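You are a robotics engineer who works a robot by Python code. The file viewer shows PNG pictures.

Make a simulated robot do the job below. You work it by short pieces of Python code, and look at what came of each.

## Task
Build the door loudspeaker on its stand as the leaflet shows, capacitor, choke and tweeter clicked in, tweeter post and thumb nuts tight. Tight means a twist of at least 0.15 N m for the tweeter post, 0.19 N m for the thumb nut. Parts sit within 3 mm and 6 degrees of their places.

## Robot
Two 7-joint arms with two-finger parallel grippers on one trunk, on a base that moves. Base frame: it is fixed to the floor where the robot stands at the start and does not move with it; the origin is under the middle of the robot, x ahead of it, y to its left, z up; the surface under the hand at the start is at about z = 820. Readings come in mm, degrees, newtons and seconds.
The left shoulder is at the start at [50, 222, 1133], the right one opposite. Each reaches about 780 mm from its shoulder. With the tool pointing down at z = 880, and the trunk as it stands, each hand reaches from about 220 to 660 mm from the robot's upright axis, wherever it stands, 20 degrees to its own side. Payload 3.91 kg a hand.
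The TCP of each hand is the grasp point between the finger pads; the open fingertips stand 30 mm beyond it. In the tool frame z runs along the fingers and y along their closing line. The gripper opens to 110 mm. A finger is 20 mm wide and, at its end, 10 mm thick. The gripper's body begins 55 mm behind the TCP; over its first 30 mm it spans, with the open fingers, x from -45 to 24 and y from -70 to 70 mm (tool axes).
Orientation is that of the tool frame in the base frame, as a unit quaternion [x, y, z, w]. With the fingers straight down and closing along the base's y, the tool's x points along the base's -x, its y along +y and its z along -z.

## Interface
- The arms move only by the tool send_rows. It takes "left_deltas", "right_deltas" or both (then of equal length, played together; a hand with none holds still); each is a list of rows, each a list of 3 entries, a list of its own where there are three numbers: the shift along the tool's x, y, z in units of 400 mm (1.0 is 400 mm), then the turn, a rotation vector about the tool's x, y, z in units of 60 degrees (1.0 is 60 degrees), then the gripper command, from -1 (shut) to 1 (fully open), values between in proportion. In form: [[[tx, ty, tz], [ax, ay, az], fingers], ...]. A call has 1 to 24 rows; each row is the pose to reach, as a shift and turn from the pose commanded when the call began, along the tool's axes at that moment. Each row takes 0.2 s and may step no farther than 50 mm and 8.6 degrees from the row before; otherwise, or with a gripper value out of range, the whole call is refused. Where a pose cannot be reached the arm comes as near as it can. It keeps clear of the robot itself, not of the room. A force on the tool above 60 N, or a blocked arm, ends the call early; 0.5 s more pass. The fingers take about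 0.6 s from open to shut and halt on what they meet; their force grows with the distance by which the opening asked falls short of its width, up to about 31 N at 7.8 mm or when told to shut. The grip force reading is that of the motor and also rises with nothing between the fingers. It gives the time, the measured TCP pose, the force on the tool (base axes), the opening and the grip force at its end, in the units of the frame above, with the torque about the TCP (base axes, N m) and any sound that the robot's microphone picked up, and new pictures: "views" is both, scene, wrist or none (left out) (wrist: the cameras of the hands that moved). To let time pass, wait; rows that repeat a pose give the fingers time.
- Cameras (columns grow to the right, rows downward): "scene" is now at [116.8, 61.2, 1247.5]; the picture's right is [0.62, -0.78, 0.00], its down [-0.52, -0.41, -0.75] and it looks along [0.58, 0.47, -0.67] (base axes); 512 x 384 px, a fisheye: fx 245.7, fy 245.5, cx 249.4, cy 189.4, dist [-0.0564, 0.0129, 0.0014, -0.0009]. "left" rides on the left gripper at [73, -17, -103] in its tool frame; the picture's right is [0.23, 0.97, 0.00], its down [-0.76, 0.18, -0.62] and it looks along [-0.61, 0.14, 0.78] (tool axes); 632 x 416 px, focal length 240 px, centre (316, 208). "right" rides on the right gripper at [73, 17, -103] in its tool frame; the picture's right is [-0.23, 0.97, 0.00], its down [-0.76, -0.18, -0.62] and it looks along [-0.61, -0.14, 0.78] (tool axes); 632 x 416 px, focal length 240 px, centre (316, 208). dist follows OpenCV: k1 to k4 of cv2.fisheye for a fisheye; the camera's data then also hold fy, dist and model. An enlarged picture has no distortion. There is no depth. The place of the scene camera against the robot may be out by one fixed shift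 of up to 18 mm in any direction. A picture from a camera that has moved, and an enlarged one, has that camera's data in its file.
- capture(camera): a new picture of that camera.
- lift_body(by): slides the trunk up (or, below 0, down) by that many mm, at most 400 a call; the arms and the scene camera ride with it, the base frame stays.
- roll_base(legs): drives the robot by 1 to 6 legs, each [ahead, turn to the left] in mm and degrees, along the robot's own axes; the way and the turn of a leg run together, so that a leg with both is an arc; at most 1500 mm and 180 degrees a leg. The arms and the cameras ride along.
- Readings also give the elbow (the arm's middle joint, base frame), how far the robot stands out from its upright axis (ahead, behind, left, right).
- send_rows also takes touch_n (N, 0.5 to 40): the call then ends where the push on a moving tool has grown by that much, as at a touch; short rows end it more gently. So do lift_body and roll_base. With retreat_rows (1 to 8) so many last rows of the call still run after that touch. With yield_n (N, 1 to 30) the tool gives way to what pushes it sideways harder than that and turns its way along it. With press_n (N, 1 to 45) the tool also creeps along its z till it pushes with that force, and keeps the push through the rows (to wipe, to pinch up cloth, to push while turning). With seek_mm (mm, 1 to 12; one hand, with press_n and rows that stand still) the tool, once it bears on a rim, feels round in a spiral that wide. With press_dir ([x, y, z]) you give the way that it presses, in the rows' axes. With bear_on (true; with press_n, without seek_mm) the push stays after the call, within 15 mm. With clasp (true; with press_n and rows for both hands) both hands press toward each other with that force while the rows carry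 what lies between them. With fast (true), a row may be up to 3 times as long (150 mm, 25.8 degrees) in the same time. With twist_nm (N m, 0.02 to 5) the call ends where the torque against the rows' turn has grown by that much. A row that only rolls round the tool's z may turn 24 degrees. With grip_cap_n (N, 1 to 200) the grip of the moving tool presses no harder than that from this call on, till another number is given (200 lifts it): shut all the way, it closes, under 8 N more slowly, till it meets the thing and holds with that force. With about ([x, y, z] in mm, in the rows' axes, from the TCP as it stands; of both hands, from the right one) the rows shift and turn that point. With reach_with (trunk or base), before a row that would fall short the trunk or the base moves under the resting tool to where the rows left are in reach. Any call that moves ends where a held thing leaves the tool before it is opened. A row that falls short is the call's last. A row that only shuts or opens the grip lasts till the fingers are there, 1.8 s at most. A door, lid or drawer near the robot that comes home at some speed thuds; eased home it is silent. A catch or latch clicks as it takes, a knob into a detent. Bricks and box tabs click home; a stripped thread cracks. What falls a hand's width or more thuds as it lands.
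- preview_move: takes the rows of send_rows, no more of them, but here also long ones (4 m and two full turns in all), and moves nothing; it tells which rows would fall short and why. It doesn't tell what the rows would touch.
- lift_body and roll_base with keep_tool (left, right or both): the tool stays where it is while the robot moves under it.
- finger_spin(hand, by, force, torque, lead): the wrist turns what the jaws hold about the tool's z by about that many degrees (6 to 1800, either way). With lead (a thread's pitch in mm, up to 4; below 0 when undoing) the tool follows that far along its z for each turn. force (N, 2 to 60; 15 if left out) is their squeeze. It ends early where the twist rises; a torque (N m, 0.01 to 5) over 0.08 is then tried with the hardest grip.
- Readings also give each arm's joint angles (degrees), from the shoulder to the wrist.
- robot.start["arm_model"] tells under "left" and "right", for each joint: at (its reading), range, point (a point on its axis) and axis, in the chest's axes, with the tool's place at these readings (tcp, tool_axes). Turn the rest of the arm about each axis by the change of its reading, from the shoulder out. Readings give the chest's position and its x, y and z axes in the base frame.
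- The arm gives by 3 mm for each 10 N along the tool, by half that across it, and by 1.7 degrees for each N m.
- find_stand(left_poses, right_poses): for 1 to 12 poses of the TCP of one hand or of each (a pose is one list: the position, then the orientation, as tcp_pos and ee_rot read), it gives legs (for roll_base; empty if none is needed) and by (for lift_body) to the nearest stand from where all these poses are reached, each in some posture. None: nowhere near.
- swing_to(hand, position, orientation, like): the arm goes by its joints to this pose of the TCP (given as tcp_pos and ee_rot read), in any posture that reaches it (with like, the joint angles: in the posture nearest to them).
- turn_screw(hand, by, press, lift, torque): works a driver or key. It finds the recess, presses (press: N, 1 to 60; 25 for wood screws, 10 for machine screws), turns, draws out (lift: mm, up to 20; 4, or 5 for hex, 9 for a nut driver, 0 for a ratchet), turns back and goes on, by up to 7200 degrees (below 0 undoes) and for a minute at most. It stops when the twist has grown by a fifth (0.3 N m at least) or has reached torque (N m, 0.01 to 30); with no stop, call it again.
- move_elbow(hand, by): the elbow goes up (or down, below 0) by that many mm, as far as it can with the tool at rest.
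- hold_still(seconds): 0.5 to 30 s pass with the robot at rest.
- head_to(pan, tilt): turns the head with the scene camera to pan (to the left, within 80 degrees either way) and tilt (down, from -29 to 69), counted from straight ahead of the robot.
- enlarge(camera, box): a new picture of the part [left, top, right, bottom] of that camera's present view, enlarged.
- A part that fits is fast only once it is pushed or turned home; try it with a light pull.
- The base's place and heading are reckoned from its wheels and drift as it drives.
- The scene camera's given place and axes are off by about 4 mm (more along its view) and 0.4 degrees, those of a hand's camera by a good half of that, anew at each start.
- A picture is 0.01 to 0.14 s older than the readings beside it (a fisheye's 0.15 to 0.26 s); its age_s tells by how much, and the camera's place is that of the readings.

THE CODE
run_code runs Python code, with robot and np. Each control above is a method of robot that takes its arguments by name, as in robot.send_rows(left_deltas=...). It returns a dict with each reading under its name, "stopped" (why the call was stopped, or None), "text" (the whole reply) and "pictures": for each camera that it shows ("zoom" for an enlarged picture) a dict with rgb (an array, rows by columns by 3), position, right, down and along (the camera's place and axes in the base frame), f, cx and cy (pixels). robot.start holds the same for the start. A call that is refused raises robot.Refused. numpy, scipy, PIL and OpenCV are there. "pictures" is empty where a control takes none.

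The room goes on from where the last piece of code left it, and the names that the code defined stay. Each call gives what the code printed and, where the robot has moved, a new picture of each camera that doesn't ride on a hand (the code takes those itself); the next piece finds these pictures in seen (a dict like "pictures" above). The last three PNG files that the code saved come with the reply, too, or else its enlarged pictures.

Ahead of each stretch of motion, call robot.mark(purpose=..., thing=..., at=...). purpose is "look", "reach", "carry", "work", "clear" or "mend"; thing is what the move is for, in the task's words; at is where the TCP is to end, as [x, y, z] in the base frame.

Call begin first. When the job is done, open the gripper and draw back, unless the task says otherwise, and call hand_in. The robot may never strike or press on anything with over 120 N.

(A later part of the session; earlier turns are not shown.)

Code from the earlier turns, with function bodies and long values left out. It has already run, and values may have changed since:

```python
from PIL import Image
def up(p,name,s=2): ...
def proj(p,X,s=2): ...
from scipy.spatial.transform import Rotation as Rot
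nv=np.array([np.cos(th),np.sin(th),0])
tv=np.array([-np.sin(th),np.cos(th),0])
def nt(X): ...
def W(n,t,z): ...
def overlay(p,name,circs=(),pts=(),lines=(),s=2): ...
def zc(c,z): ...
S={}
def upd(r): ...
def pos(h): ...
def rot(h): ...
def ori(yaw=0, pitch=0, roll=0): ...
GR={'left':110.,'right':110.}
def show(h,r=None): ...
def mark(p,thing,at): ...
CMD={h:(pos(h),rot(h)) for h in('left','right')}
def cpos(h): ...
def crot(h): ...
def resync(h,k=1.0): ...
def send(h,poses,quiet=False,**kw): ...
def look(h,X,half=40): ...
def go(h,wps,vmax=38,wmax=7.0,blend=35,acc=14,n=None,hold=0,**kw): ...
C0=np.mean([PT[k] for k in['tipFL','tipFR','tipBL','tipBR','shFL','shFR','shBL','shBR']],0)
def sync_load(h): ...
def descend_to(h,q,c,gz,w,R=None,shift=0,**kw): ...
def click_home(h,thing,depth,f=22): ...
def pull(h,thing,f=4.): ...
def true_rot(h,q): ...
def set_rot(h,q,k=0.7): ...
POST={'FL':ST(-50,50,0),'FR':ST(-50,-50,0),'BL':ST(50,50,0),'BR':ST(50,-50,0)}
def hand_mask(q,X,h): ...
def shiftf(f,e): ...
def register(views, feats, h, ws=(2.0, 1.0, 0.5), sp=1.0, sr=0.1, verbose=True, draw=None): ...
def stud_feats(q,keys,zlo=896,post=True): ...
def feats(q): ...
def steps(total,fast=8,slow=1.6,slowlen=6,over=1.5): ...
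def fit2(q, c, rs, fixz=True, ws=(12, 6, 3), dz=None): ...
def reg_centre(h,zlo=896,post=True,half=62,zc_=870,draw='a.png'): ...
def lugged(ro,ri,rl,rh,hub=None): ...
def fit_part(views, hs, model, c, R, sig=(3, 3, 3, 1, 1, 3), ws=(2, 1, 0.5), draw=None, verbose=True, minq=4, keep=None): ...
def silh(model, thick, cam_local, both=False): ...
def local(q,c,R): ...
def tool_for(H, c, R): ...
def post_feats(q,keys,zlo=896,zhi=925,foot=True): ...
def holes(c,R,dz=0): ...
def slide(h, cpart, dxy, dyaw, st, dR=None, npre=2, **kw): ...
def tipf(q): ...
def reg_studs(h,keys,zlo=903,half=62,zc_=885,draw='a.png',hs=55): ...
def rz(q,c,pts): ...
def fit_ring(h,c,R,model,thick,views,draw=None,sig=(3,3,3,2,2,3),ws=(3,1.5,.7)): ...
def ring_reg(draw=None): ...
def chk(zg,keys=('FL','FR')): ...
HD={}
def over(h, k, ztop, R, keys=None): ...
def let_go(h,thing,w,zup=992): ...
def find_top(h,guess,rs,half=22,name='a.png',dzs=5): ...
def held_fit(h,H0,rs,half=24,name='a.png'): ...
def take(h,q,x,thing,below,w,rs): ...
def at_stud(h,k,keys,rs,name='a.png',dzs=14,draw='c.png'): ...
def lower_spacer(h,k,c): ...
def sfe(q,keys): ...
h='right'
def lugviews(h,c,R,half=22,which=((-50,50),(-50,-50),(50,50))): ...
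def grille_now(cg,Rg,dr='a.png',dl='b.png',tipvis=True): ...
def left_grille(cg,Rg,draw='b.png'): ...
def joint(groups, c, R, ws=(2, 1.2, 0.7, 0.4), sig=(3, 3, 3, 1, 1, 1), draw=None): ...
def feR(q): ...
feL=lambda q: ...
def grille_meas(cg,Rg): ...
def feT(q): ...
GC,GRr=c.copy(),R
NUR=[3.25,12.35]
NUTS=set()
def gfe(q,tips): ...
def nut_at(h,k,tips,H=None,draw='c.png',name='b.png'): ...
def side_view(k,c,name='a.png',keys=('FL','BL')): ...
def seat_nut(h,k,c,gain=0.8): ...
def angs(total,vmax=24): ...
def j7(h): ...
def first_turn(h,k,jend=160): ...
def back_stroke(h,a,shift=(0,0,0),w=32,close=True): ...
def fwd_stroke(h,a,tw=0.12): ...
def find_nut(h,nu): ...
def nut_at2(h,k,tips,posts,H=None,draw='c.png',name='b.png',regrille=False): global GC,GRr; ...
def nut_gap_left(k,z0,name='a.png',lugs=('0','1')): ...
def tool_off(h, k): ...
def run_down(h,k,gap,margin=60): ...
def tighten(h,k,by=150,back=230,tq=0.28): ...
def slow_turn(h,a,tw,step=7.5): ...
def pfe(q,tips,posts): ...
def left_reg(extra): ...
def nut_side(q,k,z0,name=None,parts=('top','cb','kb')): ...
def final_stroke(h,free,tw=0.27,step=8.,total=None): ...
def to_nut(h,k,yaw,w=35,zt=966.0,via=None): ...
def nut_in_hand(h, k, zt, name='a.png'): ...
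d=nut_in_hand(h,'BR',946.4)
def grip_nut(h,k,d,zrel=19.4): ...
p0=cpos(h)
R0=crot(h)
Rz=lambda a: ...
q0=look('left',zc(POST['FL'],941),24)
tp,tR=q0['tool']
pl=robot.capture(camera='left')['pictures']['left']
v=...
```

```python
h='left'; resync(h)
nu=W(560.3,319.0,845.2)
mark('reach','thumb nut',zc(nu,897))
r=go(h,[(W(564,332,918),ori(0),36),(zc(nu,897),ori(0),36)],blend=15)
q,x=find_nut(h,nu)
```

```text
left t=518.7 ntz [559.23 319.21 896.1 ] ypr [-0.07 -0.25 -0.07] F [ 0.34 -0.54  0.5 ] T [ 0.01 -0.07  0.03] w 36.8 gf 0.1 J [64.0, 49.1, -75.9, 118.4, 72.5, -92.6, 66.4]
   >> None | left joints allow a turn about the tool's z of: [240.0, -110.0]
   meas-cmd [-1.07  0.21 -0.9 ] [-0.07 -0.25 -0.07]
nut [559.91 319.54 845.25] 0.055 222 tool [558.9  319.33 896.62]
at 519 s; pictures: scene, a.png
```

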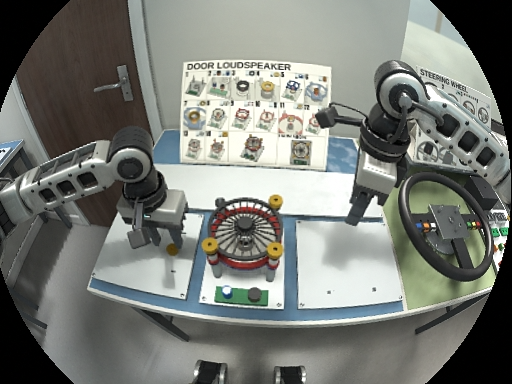

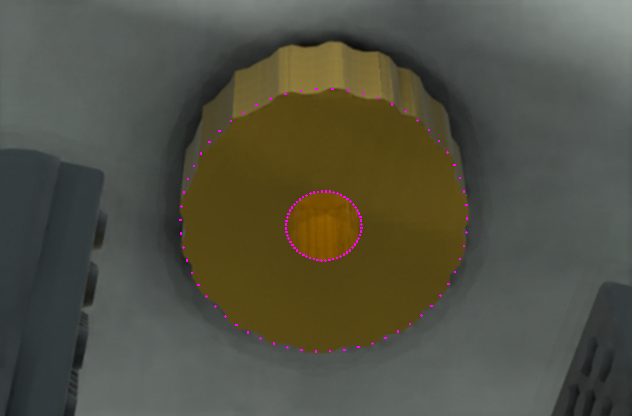

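```python
take(h,q,x,'thumb nut',19.5,35,NUR)
assert 22<S['left_grip_width']<26
RB=ori(105)
tgt=over(h,'BL',958.5,RB); mark('carry','thumb nut',tgt)
p0=cpos(h)
r=go(h,[(zc(p0,925),ori(0),0),(W(585,280,1000),ori(50),0),(zc(tgt,998),ori(95),0),(tgt,RB,0)],blend=20,wmax=8.2)
TGT='BL'; NZ={'FL':945.85,'FR':945.85,'BR':945.95}
def nut_at3(h,k,nuts,draw='c.png',name='b.png',posts=()):
    global GC,GRr
    H=HD[h]; c=pos(h)+rot(h).apply(H); mid=(POST[k]+C0)/2
    vs=[look(h,zc(POST[j],942),30) for j in nuts]+[look(h,zc(mid,932),80),look(h,c-[0,0,8],34)]
    def fe(q):
        F=pfe(q,nuts,posts)
        G={k_:v for k_,v in gfe(q,[]).items() if k_[0] in 'oi'}
        F.update({k_:(X-[0,0,0.3],T) for k_,(X,T) in G.items()}); return F
    vs=register(vs,fe,h,ws=(2.5,1.5,1.0,0.5),draw=draw,sp=1.5); q=vs[-1]
    c=q['tool'][0]+q['tool'][1].apply(H); xh,e,n_=fit2(q,c,NUR,fixz=False,ws=(8,5,4))
    print('top vs stud',nt(c)-nt(zc(POST[k],0)),'refit',nt(xh)-nt(zc(POST[k],0)),round(e,3),n_,'| tool',nt(q['tool'][0])-nt(zc(POST[k],0)))
    if name: overlay(q,name,circs=[(xh,r_) for r_ in NUR]+[(zc(POST[k],926.2),10),(zc(POST[k],906.2),7.5)],s=1)
    return q,c,xh
q,c,xh=nut_at3(h,'BL',['FL','FR'])
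```

```text
left t=520.2 ntz [559.62 319.71 864.  ] ypr [-0.07 -0.26 -0.19] F [-0.63  0.33  0.  ] T [-0.01  0.03 -0.01] w 23.8 gf 31.1 J [60.6, 48.4, -77.9, 115.9, 68.5, -89.1, 65.2]
   >> None | left joints allow a turn about the tool's z of: [240.0, -110.0]
   meas-cmd [-0.29  0.17 -0.75] [-0.07 -0.26 -0.19]
held in tool [-0.52  0.14 19.92] 0.044 169
left t=524.0 ntz [620.36 216.64 976.9 ] ypr [105.01  -0.15   0.05] F [ 0.73 -0.04 -0.2 ] T [-0.02  0.02 -0.01] w 23.8 gf 31.0 J [66.1, 21.7, -60.0, 99.6, 69.9, -112.6, 172.3]
   >> None | left joints allow a turn about the tool's z of: [340.0, 0.0]
   meas-cmd [ 0.55 -1.04 -1.52] [ 0.01 -0.15  0.05]
reg left [-0.55 -1.02 -0.66] [-0.02  0.    0.04] {'0FLnut': (24, -0.05), '0FLrim': (48, 0.02), '0o0': (5, -0.17), '0o1': (5, -0.16), '0in': (9, -0.11), '1FRnut': (24, -0.04), '1FRrim': (48, 0.04), '1o2': (2, 0.18), '2FLrim': (20, -0.1), '2o0': (5, -0.23), '2o1': (9, -0.21), '2o3': (13, 0.03), '2in': (29, -0.13), '3in': (3, -0.25)}
top vs stud [  0.14  -1.14 956.96] refit [  0.07  -1.06 956.78] 0.055 215 | tool [  0.38  -1.6  976.88]
at 524 s; pictures: scene, a.png, c.png, b.png
```

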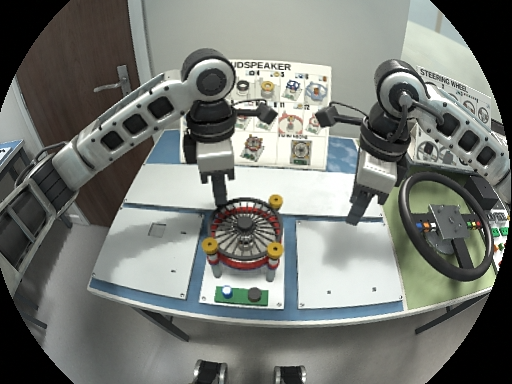

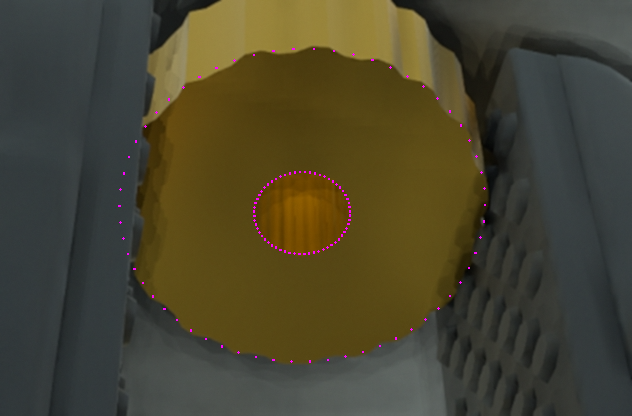

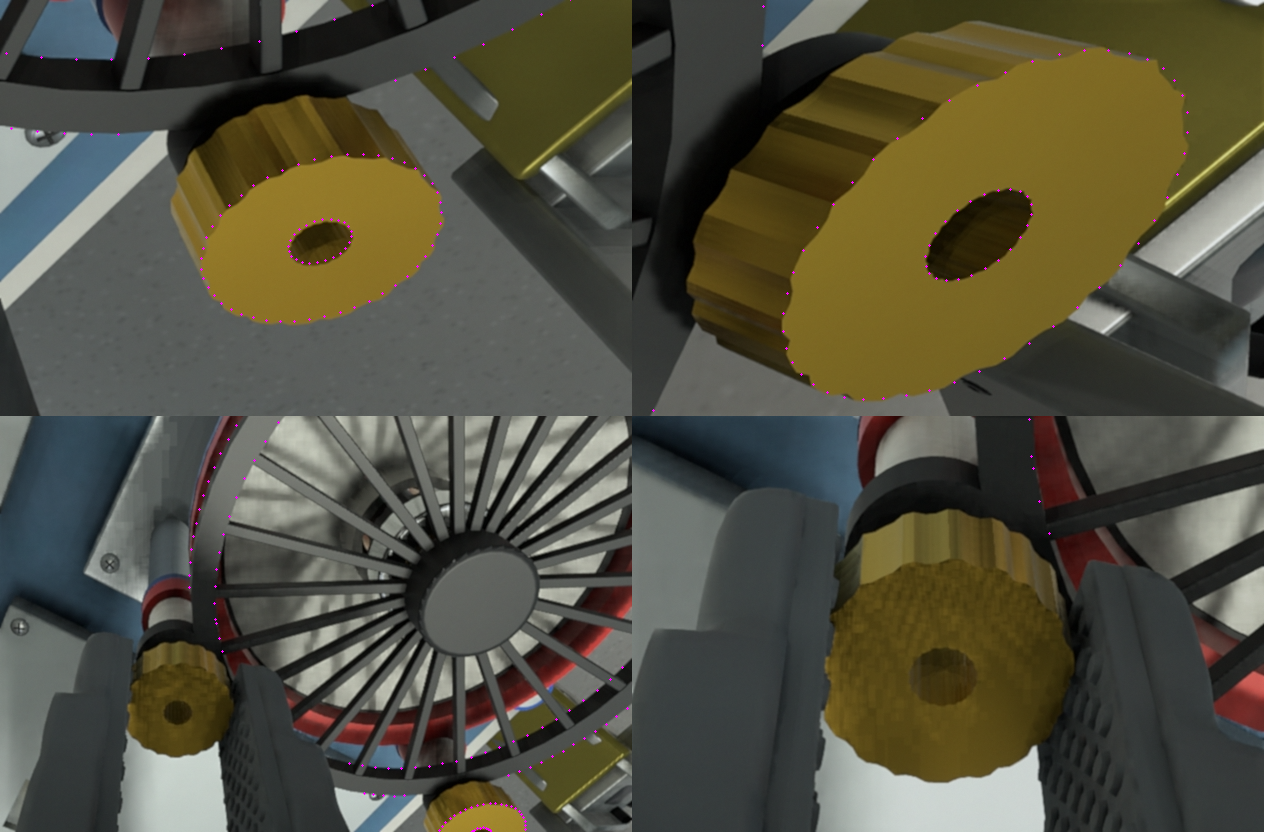

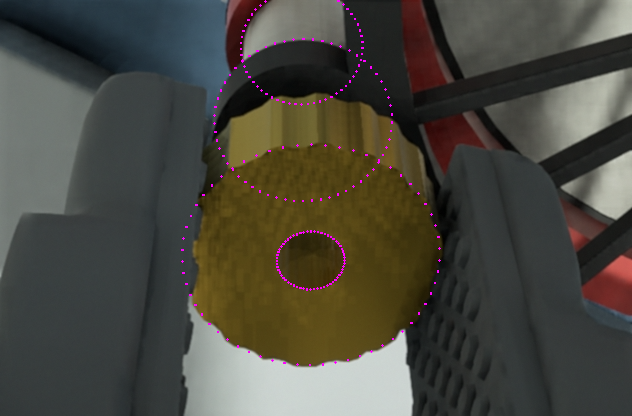

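```python
cm=(c+xh)/2
r=seat_nut(h,'BL',cm,gain=0.9)
q,c,xh=nut_at3(h,'BL',['FL','FR'],draw=None,posts=['BL'])
```

```text
left t=525.9 ntz [619.56 217.66 970.7 ] ypr [104.65  -0.2   -0.11] F [0.11 0.92 0.6 ] T [-0.01  0.01 -0.02] w 23.4 gf 30.9 J [65.5, 22.1, -60.5, 99.8, 69.3, -111.8, 171.9]
   >> None | left joints allow a turn about the tool's z of: [340.0, 0.0]
   meas-cmd [-0.16 -1.    0.08] [-0.35 -0.2  -0.11]
reg left [-0.39  0.31 -1.66] [0.02 0.07 0.08] {'0FLnut': (24, -0.05), '0FLrim': (48, 0.02), '0o0': (5, -0.38), '0o1': (4, -0.18), '0in': (8, -0.24), '1FRnut': (24, -0.04), '1FRrim': (46, 0.04), '1in': (2, 0.18), '2BLfoot': (10, -0.0), '2BLpa': (12, 0.4), '2BLpb': (10, 0.61), '2FLrim': (18, -0.01), '2o0': (6, -0.5), '2o1': (9, -0.2), '2o3': (12, -0.09), '2in': (26, -0.22), '3in': (4, -0.39)}
top vs stud [ -0.2    0.3  949.41] refit [ -0.19   0.28 949.27] 0.08 197 | tool [  0.05  -0.13 969.33]
at 526 s; pictures: scene, b.png
```

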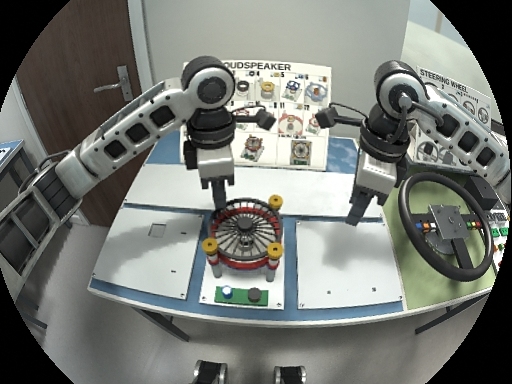

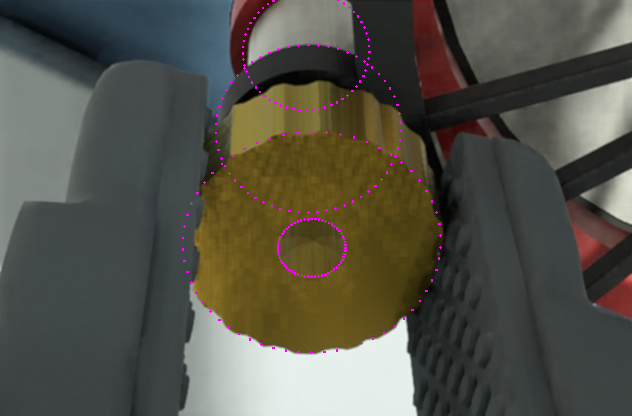

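```python
def j7(h): return S[h+'_joint angles'][6]*(1 if h=='right' else -1)
r=first_turn(h,'BL',jend=158)
q,c,xh=nut_at3(h,'BL',['FL','FR'],draw='c.png')
```

```text
left t=529.9 ntz [619.88 218.29 968.5 ] ypr [134.93   0.14  -0.09] F [-0.25  0.51  2.4 ] T [ 0.    0.01 -0.02] w 23.4 gf 31.2 J [79.2, 26.8, -78.1, 99.5, 81.5, -98.5, -154.4]
   >> None | left joints allow a turn about the tool's z of: [10.0, -330.0]
reg left [-0.59 -0.82 -0.66] [0.07 0.03 0.1 ] {'0o1': (7, -0.04), '0in': (6, 0.01), '1FRnut': (24, -0.06), '1FRrim': (46, 0.02), '1o2': (2, 0.05), '1in': (5, 0.0), '2o0': (6, -0.08), '2o1': (18, -0.24), '2o3': (12, 0.03), '2in': (32, 0.0), '3o0': (5, -0.14), '3in': (2, -0.13)}
top vs stud [  0.33   0.1  949.04] refit [  0.21   0.18 948.95] 0.058 217 | tool [  0.8   -0.26 968.96]
at 530 s; pictures: scene, c.png, b.png
```

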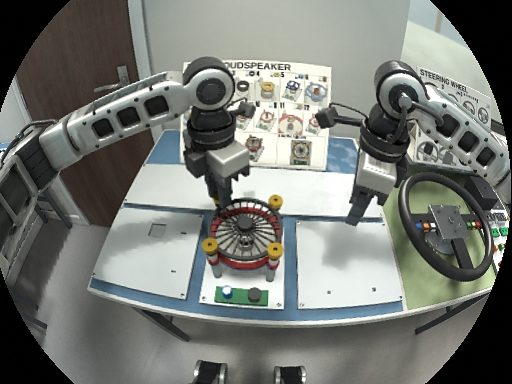

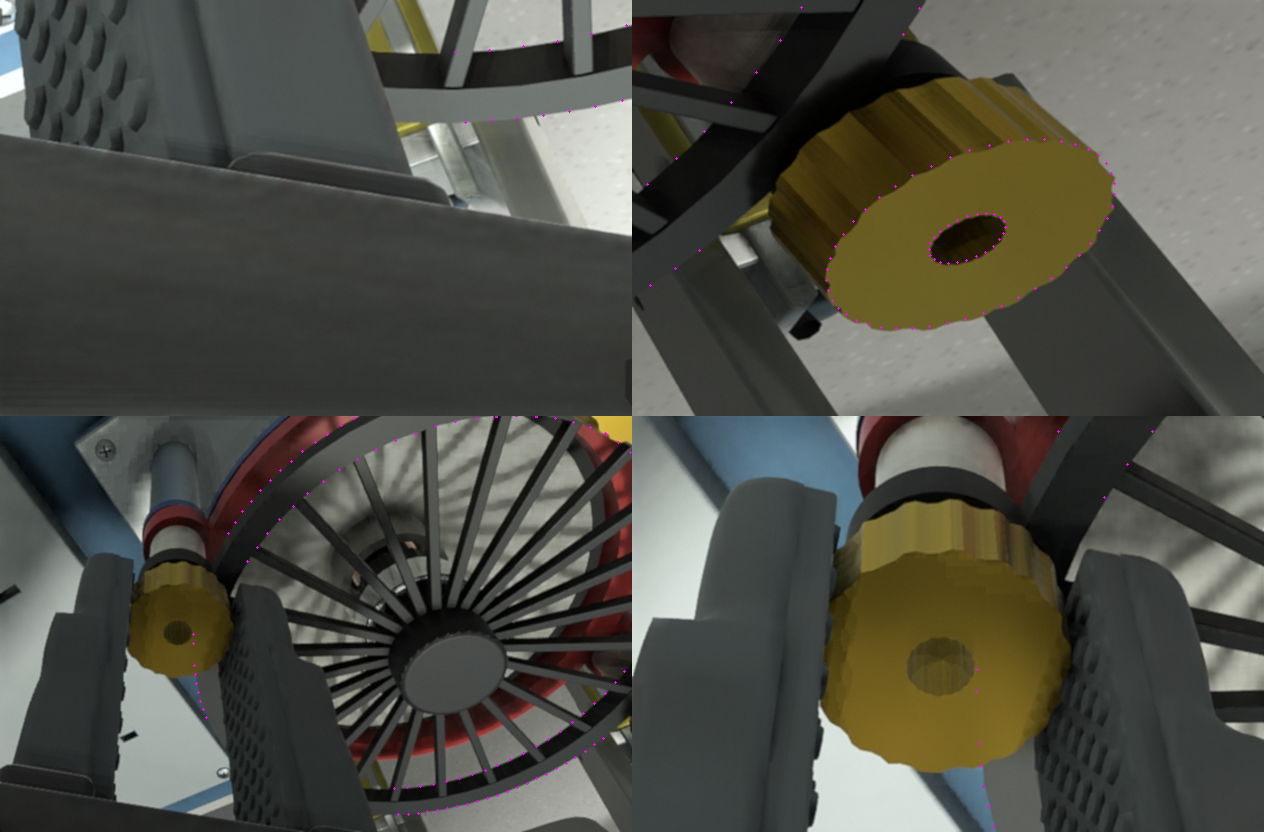

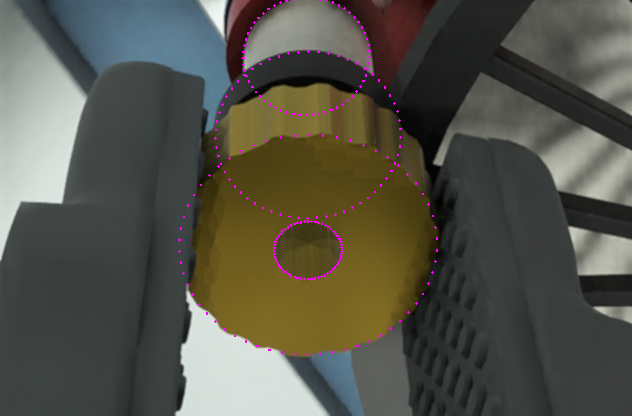

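```python
r=run_down(h,'BL',2.7,margin=2.7*360-936)
if not r['stopped']:
    back_stroke(h,312,[0,0,-0.6])
    r=final_stroke(h,80,tw=0.28,step=8.5)
    print(r['stopped'])
```

```text
strokes 3 312.0
left t=538.3 ntz [619.77 218.86 967.2 ] ypr [135.16   0.22   0.05] F [ 0.01 -1.17 -1.8 ] T [ 0.01 -0.09  0.01] w 23.6 gf 30.9 J [83.3, 27.4, -83.7, 99.6, 84.7, -94.3, -153.7]
   >> None | left joints allow a turn about the tool's z of: [10.0, -330.0]
left t=546.8 ntz [621.42 219.66 966.9 ] ypr [134.93   0.22   0.05] F [0.57 0.12 0.2 ] T [-0.06  0.01 -0.01] w 23.7 gf 30.5 J [84.0, 27.6, -84.5, 99.7, 85.4, -93.7, -153.9]
   >> None | left joints allow a turn about the tool's z of: [10.0, -330.0]
left t=554.7 ntz [619.84 219.36 966.5 ] ypr [135.05  -0.11  -0.03] F [ 3.81 -0.91  0.4 ] T [ 0.04 -0.04 -0.01] w 23.4 gf 30.8 J [83.7, 27.7, -84.3, 99.9, 84.9, -93.6, -153.6]
   >> None | left joints allow a turn about the tool's z of: [10.0, -330.0]
left t=564.5 ntz [619.68 219.52 965.  ] ypr [-134.21   -0.39    0.25] F [ 0.94 -0.65  0.7 ] T [-0.04 -0.04 -0.12] w 23.5 gf 31.0 J [81.9, 27.4, -82.0, 99.9, 83.3, -95.3, -63.1]
   >> stopped in row 23 (left hand): the torque grew by the amount asked; the commanded pose is now the measured one | left joints allow a turn about the tool's z of: [110.0, -240.0] / stopped in row 23 (left hand): the torque grew by the amount asked; the commanded pose is now the measured one
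turned 220.4 of 242 torque z -0.12
stopped in row 23 (left hand): the torque grew by the amount asked; the commanded pose is now the measured one
at 565 s; pictures: scene
```

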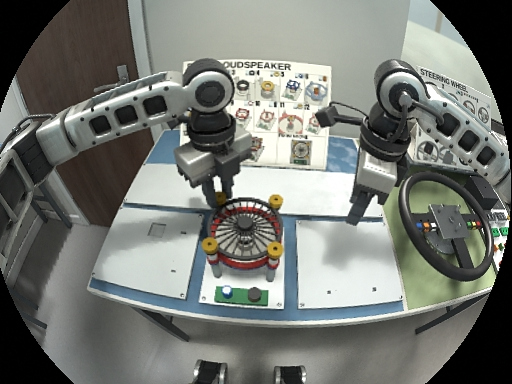

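```python
NUTS.add('BL'); GR[h]=0
let_go(h,'thumb nut',35)
r=to_nut(h,'FL',-115,zt=965.6)
d=nut_in_hand(h,'FL',945.9)
grip_nut(h,'FL',d)
r=final_stroke(h,0,tw=0.28,step=5,total=min(110,160-j7(h)))
```

```text
left t=566.7 ntz [519.58 216.86 965.5 ] ypr [-114.81    0.42   -0.22] F [-0.54 -0.34  0.2 ] T [ 0.01 -0.01  0.  ] w 35.2 gf 0.0 J [79.0, 31.6, -80.9, 122.3, 84.1, -97.6, -25.7]
   >> None | left joints allow a turn about the tool's z of: [140.0, -200.0]
   meas-cmd [ 0.03 -1.28 -0.1 ] [ 0.19  0.42 -0.22]
nut - tcp [  0.28   1.56 -18.34] 0.057 212
left t=567.4 ntz [519.74 217.02 966.5 ] ypr [-114.81    0.42   -0.22] F [-0.48 -2.27  0.6 ] T [0.02 0.11 0.06] w 23.5 gf 30.6 J [79.0, 31.7, -80.8, 122.3, 84.3, -97.6, -25.8]
   >> None | left joints allow a turn about the tool's z of: [140.0, -200.0]
left t=569.7 ntz [519.9  217.49 966.6 ] ypr [-144.79    0.2    -0.1 ] F [0.67 0.08 0.  ] T [-0.03 -0.01 -0.15] w 23.1 gf 30.3 J [81.2, 31.9, -82.0, 122.2, 85.7, -96.8, -55.6]
   >> stopped in row 8 (left hand): the torque grew by the amount asked; the commanded pose is now the measured one | left joints allow a turn about the tool's z of: [110.0, -230.0] / stopped in row 8 (left hand): the torque grew by the amount asked; the commanded pose is now the measured one
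turned 29.8 of 110 torque z -0.15
at 570 s; pictures: scene, a.png
```

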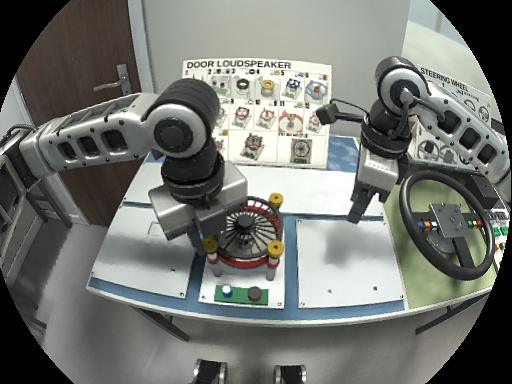

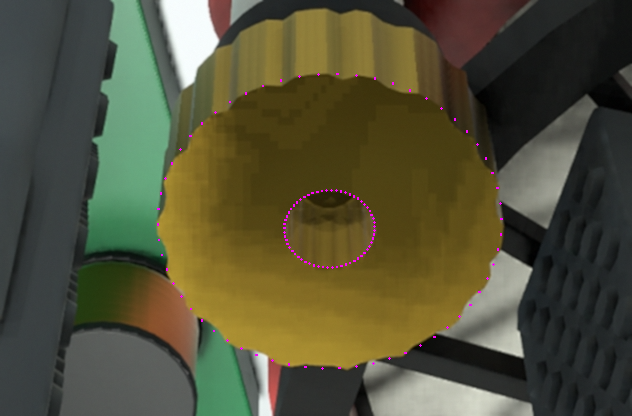

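```python
import shutil; shutil.copy('a.png','b.png')
d=nut_in_hand(h,'FL',945.9,name='a.png')
a=np.array(Image.open('b.png')); b=np.array(Image.open('a.png'))
Image.fromarray(np.hstack([a,b])).save('c.png')
```

```text
nut - tcp [ -1.04  -0.83 -21.22] 0.052 212
at 570 s; pictures: b.png, a.png, c.png
```

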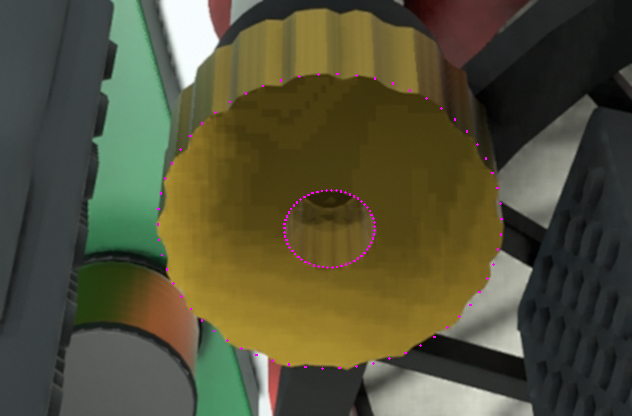

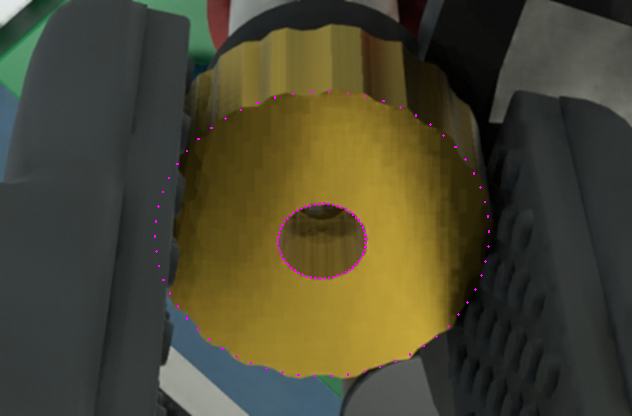

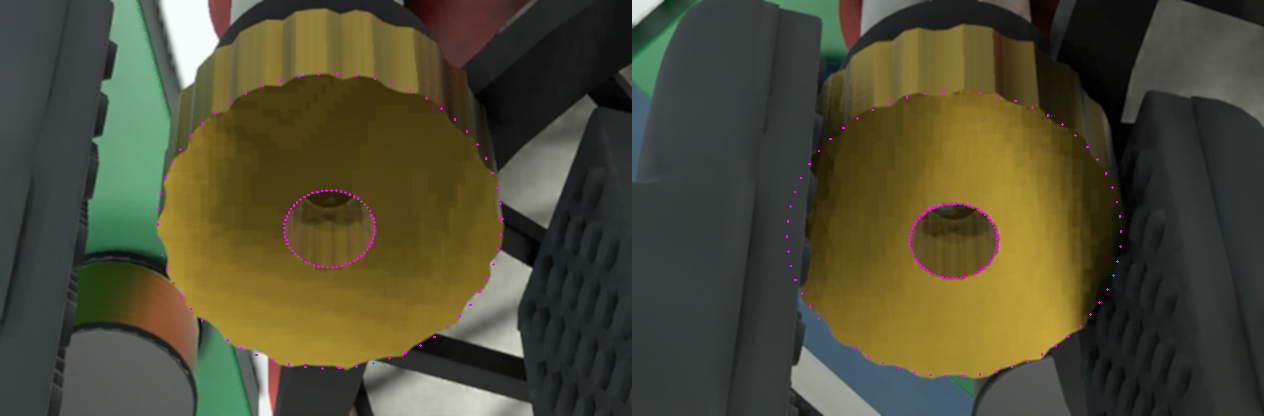

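```python
from scipy.ndimage import map_coordinates, median_filter
q=look(h,zc(POST['FL'],945.9)-[0,0,3],26)
def clean(img):
    img=np.array(img)[...,:3].astype(float); m=(img[...,0]>240)&(img[...,1]<20)&(img[...,2]>240)
    md=median_filter(img,size=(7,7,1)); img[m]=md[m]; return img
def profile(q,img):
    qq={k:v for k,v in q.items() if not k.startswith('_')}; qq['rgb']=img; best=None
    c0=zc(POST['FL'],945.9)
    for dn in (0,-2,2):
      for dt in (0,-2,2):
        try: x,e,n_=fit2(qq,c0+nv*dn+tv*dt,NUR,fixz=True,ws=(16,8,5,4)); x,e,n_=fit2(qq,x,NUR,fixz=False,ws=(5,4))
        except Exception: continue
        if best is None or n_/(e+.05)>best[0]: best=(n_/(e+.05),x)
    x=best[1]; th=np.radians(np.arange(0,360,0.5)); rs=np.arange(11.2,13.4,0.02)
    X=x+np.stack([np.outer(rs,np.cos(th)),np.outer(rs,np.sin(th)),np.zeros((len(rs),len(th)))],-1)
    uv=proj(qq,X.reshape(-1,3),1)
    return np.stack([map_coordinates(img[...,i],[uv[:,1],uv[:,0]],order=1).reshape(len(rs),len(th)) for i in range(3)],-1)
P0=profile(q,clean(Image.open('b.png'))); P1=profile(q,np.asarray(q['rgb'],float))
im=np.vstack([P0,np.zeros((6,720,3)),P1]); Image.fromarray(np.clip(im*1.5,0,255).astype('uint8')).resize((1440,im.shape[0]*2)).save('c.png')
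```

```text
at 570 s; pictures: c.png
```

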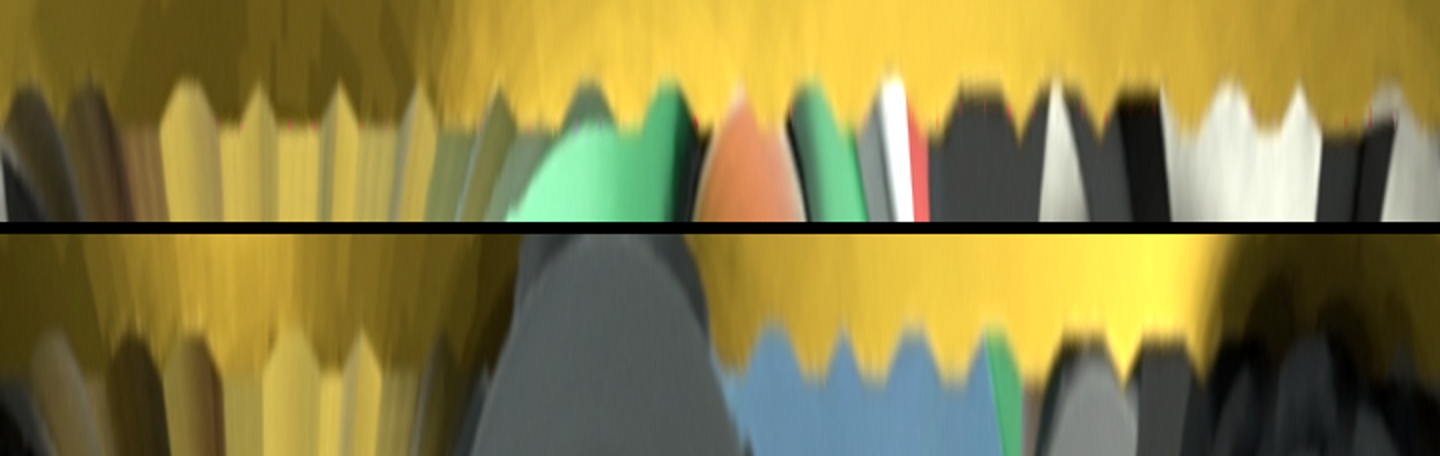

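```python
from scipy.ndimage import gaussian_filter1d
def knurl(h,k):
    c0=zc(POST[k],945.9); q=look(h,c0-[0,0,3],26); best=None
    for dn in (0,-2,2):
      for dt in (0,-2,2):
        try: x,e,n_=fit2(q,c0+nv*dn+tv*dt,NUR,fixz=True,ws=(16,8,5,4)); x,e,n_=fit2(q,x,NUR,fixz=False,ws=(5,4))
        except Exception: continue
        if best is None or n_/(e+.05)>best[0]: best=(n_/(e+.05),x)
    x=best[1]; th=np.radians(np.arange(0,360,0.25)); rs=np.arange(11.6,13.0,0.02); img=np.asarray(q['rgb'],float)
    X=x+np.stack([np.outer(rs,np.cos(th)),np.outer(rs,np.sin(th)),np.zeros((len(rs),len(th)))],-1)
    uv=proj(q,X.reshape(-1,3),1)
    P=np.stack([map_coordinates(img[...,i],[uv[:,1],uv[:,0]],order=1).reshape(len(rs),len(th)) for i in range(3)],-1)
    G=np.linalg.norm(gaussian_filter1d(gaussian_filter1d(P,3,axis=0,order=1),2,axis=1,mode='wrap'),axis=2)
    r_=rs[G.argmax(0)]; ok=hand_mask(q,X[len(rs)//2],h)&(G.max(0)>0.8)
    r_=r_-gaussian_filter1d(r_,60,mode='wrap')
    return dict(r=r_,ok=ok,P=P,d=x-q['tool'][0])
def turned(a,b,rng=60):
    sc=[]; sh=np.arange(-rng*4,rng*4+1)
    for s_ in sh:
        m=a['ok']&np.roll(b['ok'],s_); sc.append(np.mean(np.minimum(abs(a['r']-np.roll(b['r'],s_))[m],0.25)))
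    sc=np.array(sc); i=sc.argmin(); rest=sc[abs(sh-sh[i])>32].min()
    print('nut turned clockwise by',sh[i]/4,'score',round(sc[i],3),'next',round(rest,3)); return sh[i]/4
def plain_turn(h,a,step=3.):
    n=int(np.ceil(a/step)); rows=[[[0,0,0],[0,0,float(x_)/60],-1] for x_ in np.linspace(a/n,a,n)]
    j0=j7(h); r=upd(robot.send_rows(**{h+'_deltas':rows},views='none',twist_nm=0.6)); resync(h); show(h,r); print('tool turned',round(j7(h)-j0,1),'torque z',S[h+'_torque'][2]); return r
k0=knurl(h,'FL')
mark('work','thumb nut',zc(POST['FL'],966))
r=plain_turn(h,18)
k1=knurl(h,'FL'); turned(k0,k1)
im=np.vstack([k0['P'],np.zeros((6,1440,3)),k1['P']]); Image.fromarray(np.clip(im*1.5,0,255).astype('uint8')).resize((1440,im.shape[0]*2)).save('c.png')
```

```text
left t=572.1 ntz [520.22 217.48 966.6 ] ypr [-162.47    0.14    0.07] F [ 0.13  0.06 -0.9 ] T [-0.   -0.01  0.18] w 24.0 gf 31.0 J [81.4, 32.0, -82.2, 122.3, 85.7, -96.6, -73.3]
   >> None | left joints allow a turn about the tool's z of: [90.0, -240.0]
tool turned 17.7 torque z 0.18
nut turned clockwise by 1.0 score 0.039 next 0.056
at 572 s; pictures: scene, c.png
```

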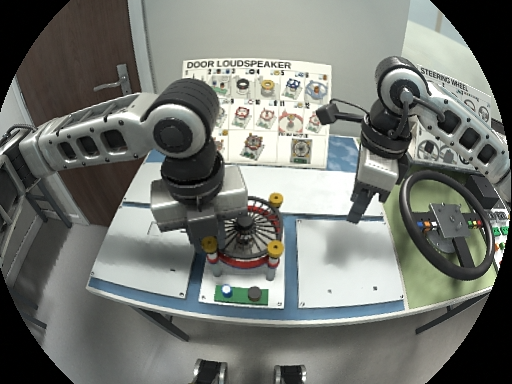

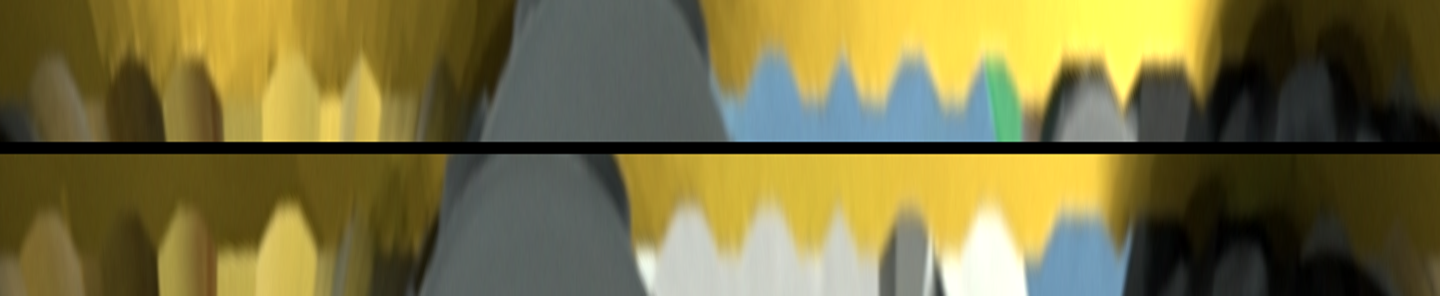

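```python
def recheck(h,k,yaw,a=36):
    to_nut(h,k,yaw,zt=965.4)
    k0=knurl(h,k); print('nut - tcp',nt(k0['d']))
    grip_nut(h,k,k0['d'],zrel=18.8)
    r=plain_turn(h,a,step=4.5)
    k1=knurl(h,k); t_=turned(k0,k1)
    im=np.vstack([k0['P'],np.zeros((6,1440,3)),k1['P']]); Image.fromarray(np.clip(im*1.5,0,255).astype('uint8')).resize((1440,im.shape[0]*2)).save('c.png')
    return k1,t_
GR[h]=0
let_go(h,'thumb nut',35)
k1,t_=recheck(h,'BL',-135)
```

```text
left t=574.5 ntz [619.33 219.12 964.8 ] ypr [-134.88   -0.12   -0.19] F [-0.23 -0.34 -0.6 ] T [-0.01  0.    0.02] w 34.6 gf 0.1 J [83.8, 27.6, -82.6, 99.7, 85.4, -95.6, -63.8]
   >> None | left joints allow a turn about the tool's z of: [100.0, -240.0]
   meas-cmd [-0.22  0.98 -0.6 ] [ 0.12 -0.12 -0.19]
nut - tcp [  0.14  -1.65 -18.84]
left t=575.1 ntz [620.26 218.15 964.7 ] ypr [-134.88   -0.12   -0.19] F [0.99 0.71 0.  ] T [-0.06 -0.12 -0.02] w 23.4 gf 31.1 J [83.8, 27.3, -82.6, 99.4, 85.3, -95.6, -63.7]
   >> None | left joints allow a turn about the tool's z of: [100.0, -240.0]
left t=577.4 ntz [620.16 217.87 964.7 ] ypr [-170.45    0.42   -0.23] F [ 0.93 -0.96  0.5 ] T [-0.01 -0.01  0.25] w 23.5 gf 30.9 J [83.8, 27.2, -82.6, 99.3, 85.5, -95.6, -99.4]
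   >> None | left joints allow a turn about the tool's z of: [70.0, -270.0]
tool turned 35.7 torque z 0.25
nut turned clockwise by 6.0 score 0.048 next 0.091
at 577 s; pictures: scene, c.png
```

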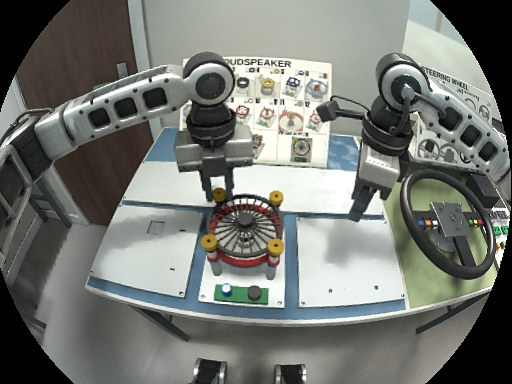

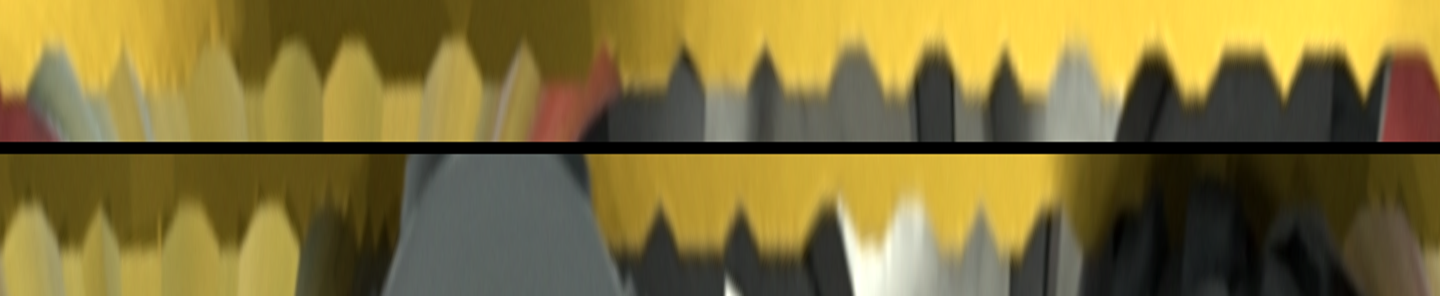

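```python
GR[h]=0
let_go(h,'thumb nut',36)
p0=cpos(h); R0=crot(h)
mark('clear','thumb nut',W(540,400,1010))
r=go(h,[(zc(p0,998),Rz(15)*R0,40),(W(540,400,1010),Rz(80)*R0,70)],blend=18,wmax=8.0)
h='right'; resync(h)
def to_nut(h,k,yaw,w=35,zt=966.0,via=None):
    tgt=zc(POST[k],zt); mark('reach','thumb nut',tgt)
    p0=cpos(h); R0=crot(h); R1=ori(yaw); rv=(R1*R0.inv()).as_rotvec()
    Rf=lambda f:Rot.from_rotvec(rv*f)*R0
    wps=([(zc(p0,990),Rf(0.2),w)] if p0[2]<985 else [])+[(zc(tgt,992),Rf(0.8),w),(tgt,R1,w)]
    return go(h,wps,blend=14,wmax=8.3)
k1,t_=recheck(h,'BR',-90)
```

```text
left t=581.0 ntz [ 540.28  400.33 1010.4 ] ypr [-90.75   0.48  -0.08] F [-0.19  0.07 -0.6 ] T [ 0.02 -0.01  0.01] w 70.1 gf 0.0 J [85.4, 67.2, -75.8, 124.4, 94.5, -98.8, -33.9]
   >> None | left joints allow a turn about the tool's z of: [130.0, -200.0]
   meas-cmd [0.28 0.33 0.4 ] [-0.3   0.06  0.15]
right t=582.7 ntz [619.12 119.59 966.8 ] ypr [-90.08   0.32  -0.05] F [0.29 0.22 0.4 ] T [0. 0. 0.] w 35.2 gf 0.0 J [82.1, 17.6, -80.5, 93.9, -97.1, 97.7, -14.4]
   >> None | right joints allow a turn about the tool's z of: [190.0, -150.0]
   meas-cmd [-0.43  1.45  1.4 ] [-0.08  0.32 -0.05]
nut - tcp [  0.46  -1.44 -20.4 ]
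right t=583.4 ntz [619.58 118.48 966.  ] ypr [-90.08  -0.03  -0.16] F [0.27 3.51 2.4 ] T [0.04 0.1  0.04] w 23.6 gf 30.5 J [82.1, 17.9, -80.4, 93.9, -97.0, 97.6, -14.6]
   >> None | right joints allow a turn about the tool's z of: [190.0, -150.0]
right t=586.2 ntz [619.92 118.25 965.6 ] ypr [-125.72   -0.21   -0.28] F [-1.19  2.96  0.  ] T [ 0.01 -0.01  0.23] w 23.8 gf 31.1 J [81.0, 17.9, -79.1, 94.0, -97.9, 98.4, 20.8]
   >> None | right joints allow a turn about the tool's z of: [150.0, -190.0]
tool turned 35.4 torque z 0.23
nut turned clockwise by 19.25 score 0.043 next 0.102
at 586 s; pictures: scene, c.png
```

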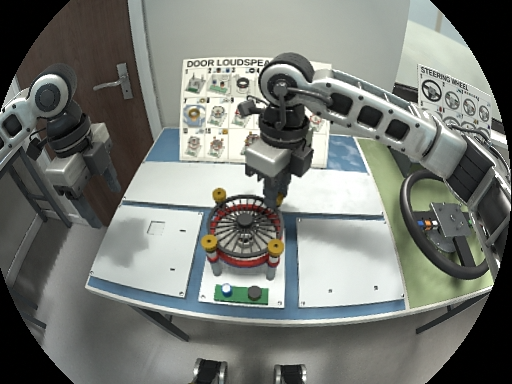

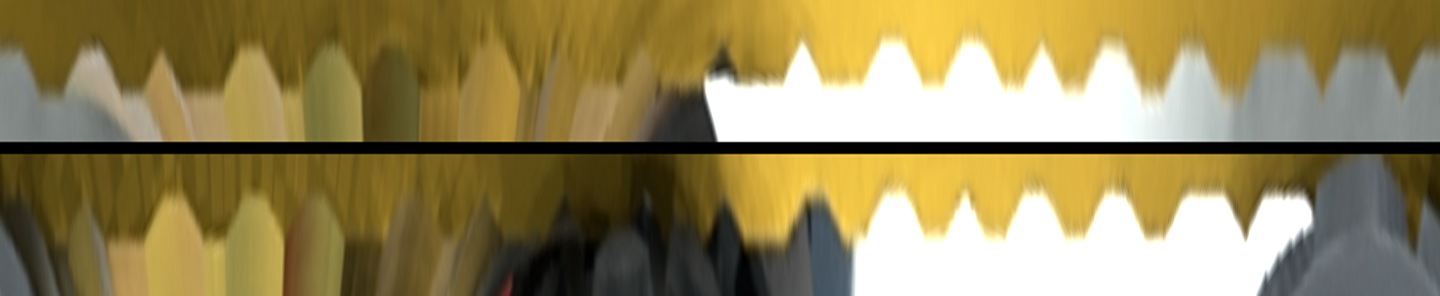

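```python
r=plain_turn(h,20,step=4)
k2=knurl(h,'BR'); t2=turned(k1,k2)
if t2<6:
    GR[h]=0; let_go(h,'thumb nut',35)
    k1,t_=recheck(h,'FR',-115,a=45)
```

```text
right t=587.6 ntz [619.5  117.66 966.9 ] ypr [-145.56   -0.1    -0.2 ] F [0.15 1.64 2.9 ] T [-0.04 -0.03  0.24] w 23.5 gf 31.0 J [80.3, 17.7, -78.3, 93.9, -98.6, 99.0, 40.6]
   >> None | right joints allow a turn about the tool's z of: [130.0, -210.0]
tool turned 19.8 torque z 0.24
nut turned clockwise by 0.0 score 0.028 next 0.087
right t=590.0 ntz [520.67 119.53 963.7 ] ypr [-115.54    0.06    0.41] F [-0.55 -0.66 -0.1 ] T [0.01 0.02 0.  ] w 35.4 gf 0.1 J [82.1, 20.5, -82.9, 115.8, -95.1, 97.3, 30.5]
   >> None | right joints allow a turn about the tool's z of: [140.0, -200.0]
   meas-cmd [ 1.12  1.39 -1.7 ] [-0.54  0.06  0.41]
nut - tcp [ -0.98  -1.53 -17.63]
right t=591.1 ntz [519.99 118.81 965.4 ] ypr [-115.62    0.14    0.33] F [-1.6   0.56 -0.3 ] T [ 0.03 -0.02 -0.04] w 23.3 gf 31.2 J [82.2, 20.7, -82.7, 116.1, -94.9, 97.5, 30.7]
   >> None | right joints allow a turn about the tool's z of: [140.0, -200.0]
right t=594.3 ntz [521.27 119.43 967.1 ] ypr [-160.15   -0.22    0.08] F [1.75 0.45 0.5 ] T [-0.03 -0.03  0.17] w 23.3 gf 31.1 J [81.0, 20.7, -81.3, 116.0, -95.5, 98.6, 74.8]
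   >> None | right joints allow a turn about the tool's z of: [100.0, -240.0]
tool turned 44.1 torque z 0.17
nut turned clockwise by 13.25 score 0.053 next 0.1
at 594 s; pictures: scene, c.png
```

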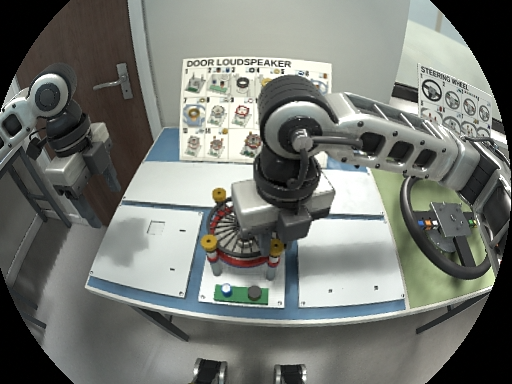

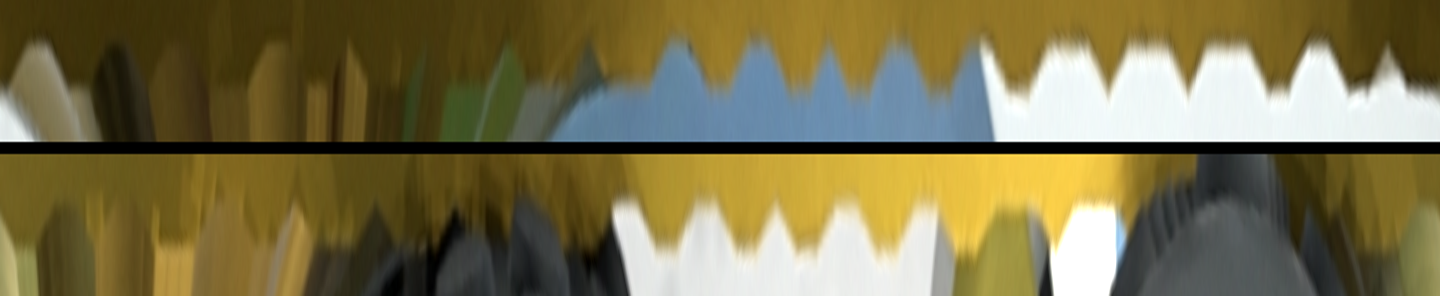

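```python
GR[h]=0
let_go(h,'thumb nut',36)
p0=cpos(h); R0=crot(h)
mark('clear','thumb nut',W(530,-50,1010))
r=go(h,[(zc(p0,998),Rz(15)*R0,40),(W(530,-50,1010),Rz(80)*R0,70)],blend=18,wmax=8.0)
qs=look('scene',zc(C0,890)-nv*20,75); up(qs,'a.png')
qw=robot.enlarge(camera='scene',box=[80,50,430,330])['pictures']['zoom']; Image.fromarray(np.asarray(qw['rgb']).astype('uint8')).save('b.png')
ql=robot.enlarge(camera='scene',box=[178,58,336,172])['pictures']['zoom']; Image.fromarray(np.asarray(ql['rgb']).astype('uint8')).save('c.png')
```

```text
right t=597.9 ntz [ 527.83  -51.23 1012.9 ] ypr [-80.8    0.14   0.22] F [-0.63  0.01  0.8 ] T [0.01 0.01 0.  ] w 70.3 gf 0.1 J [85.1, 55.7, -74.6, 128.3, -85.3, 100.6, -26.1]
   >> None | right joints allow a turn about the tool's z of: [200.0, -140.0]
   meas-cmd [-2.17 -1.23  2.9 ] [-0.65  0.35  0.14]
at 598 s; pictures: scene, a.png, b.png, c.png
```

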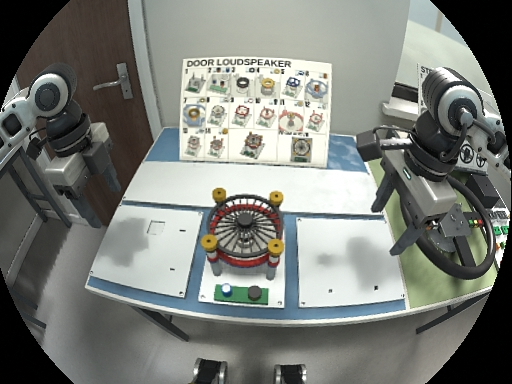

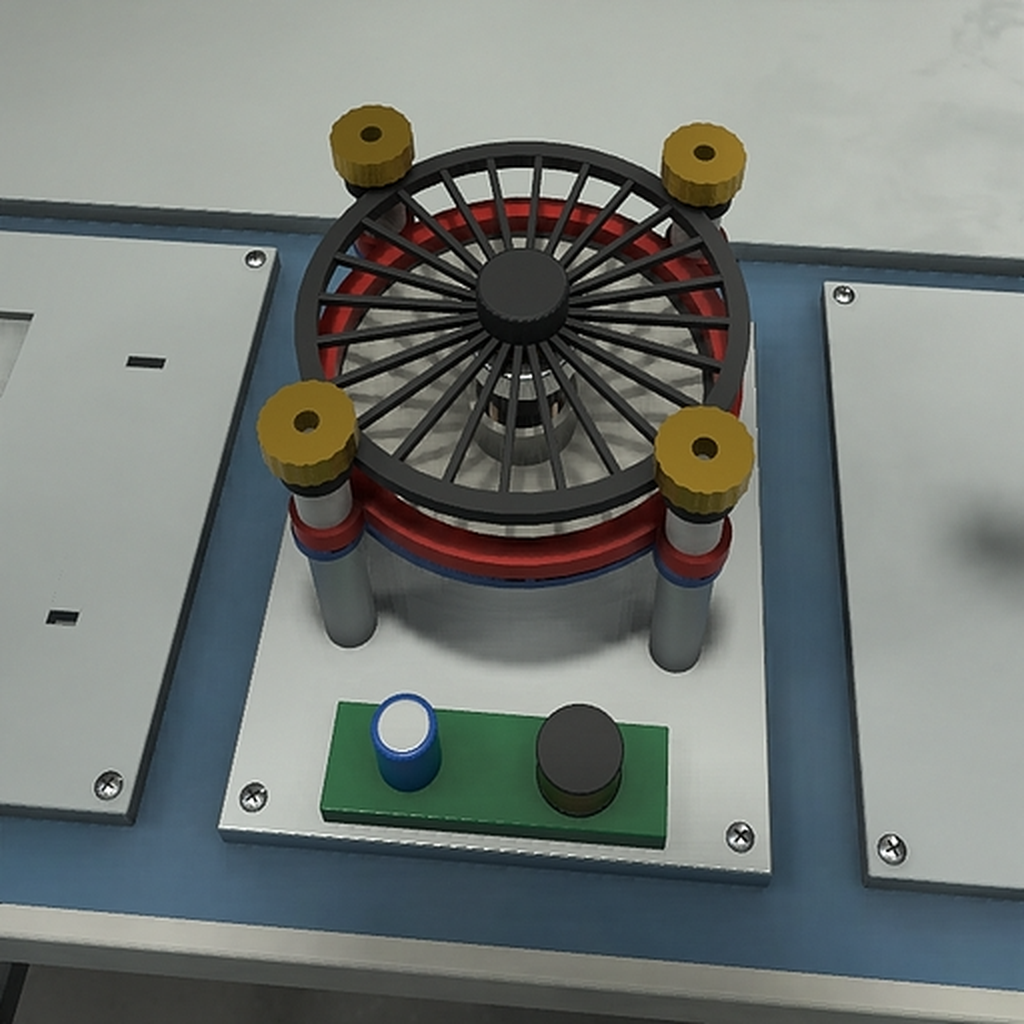

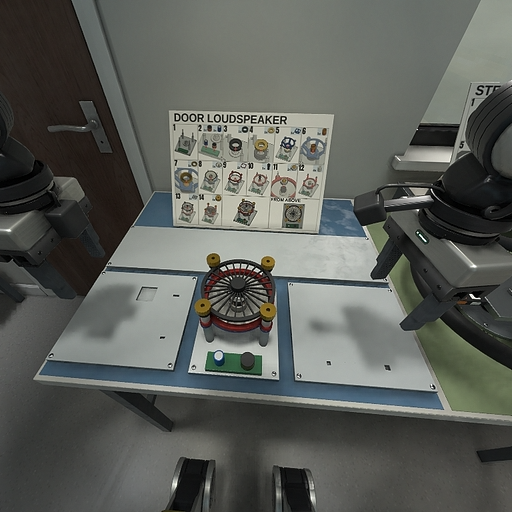

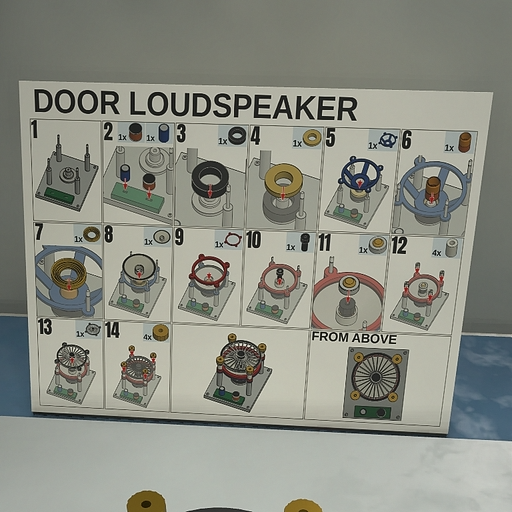

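Request:
hand_in()

```text
Handed in.
```

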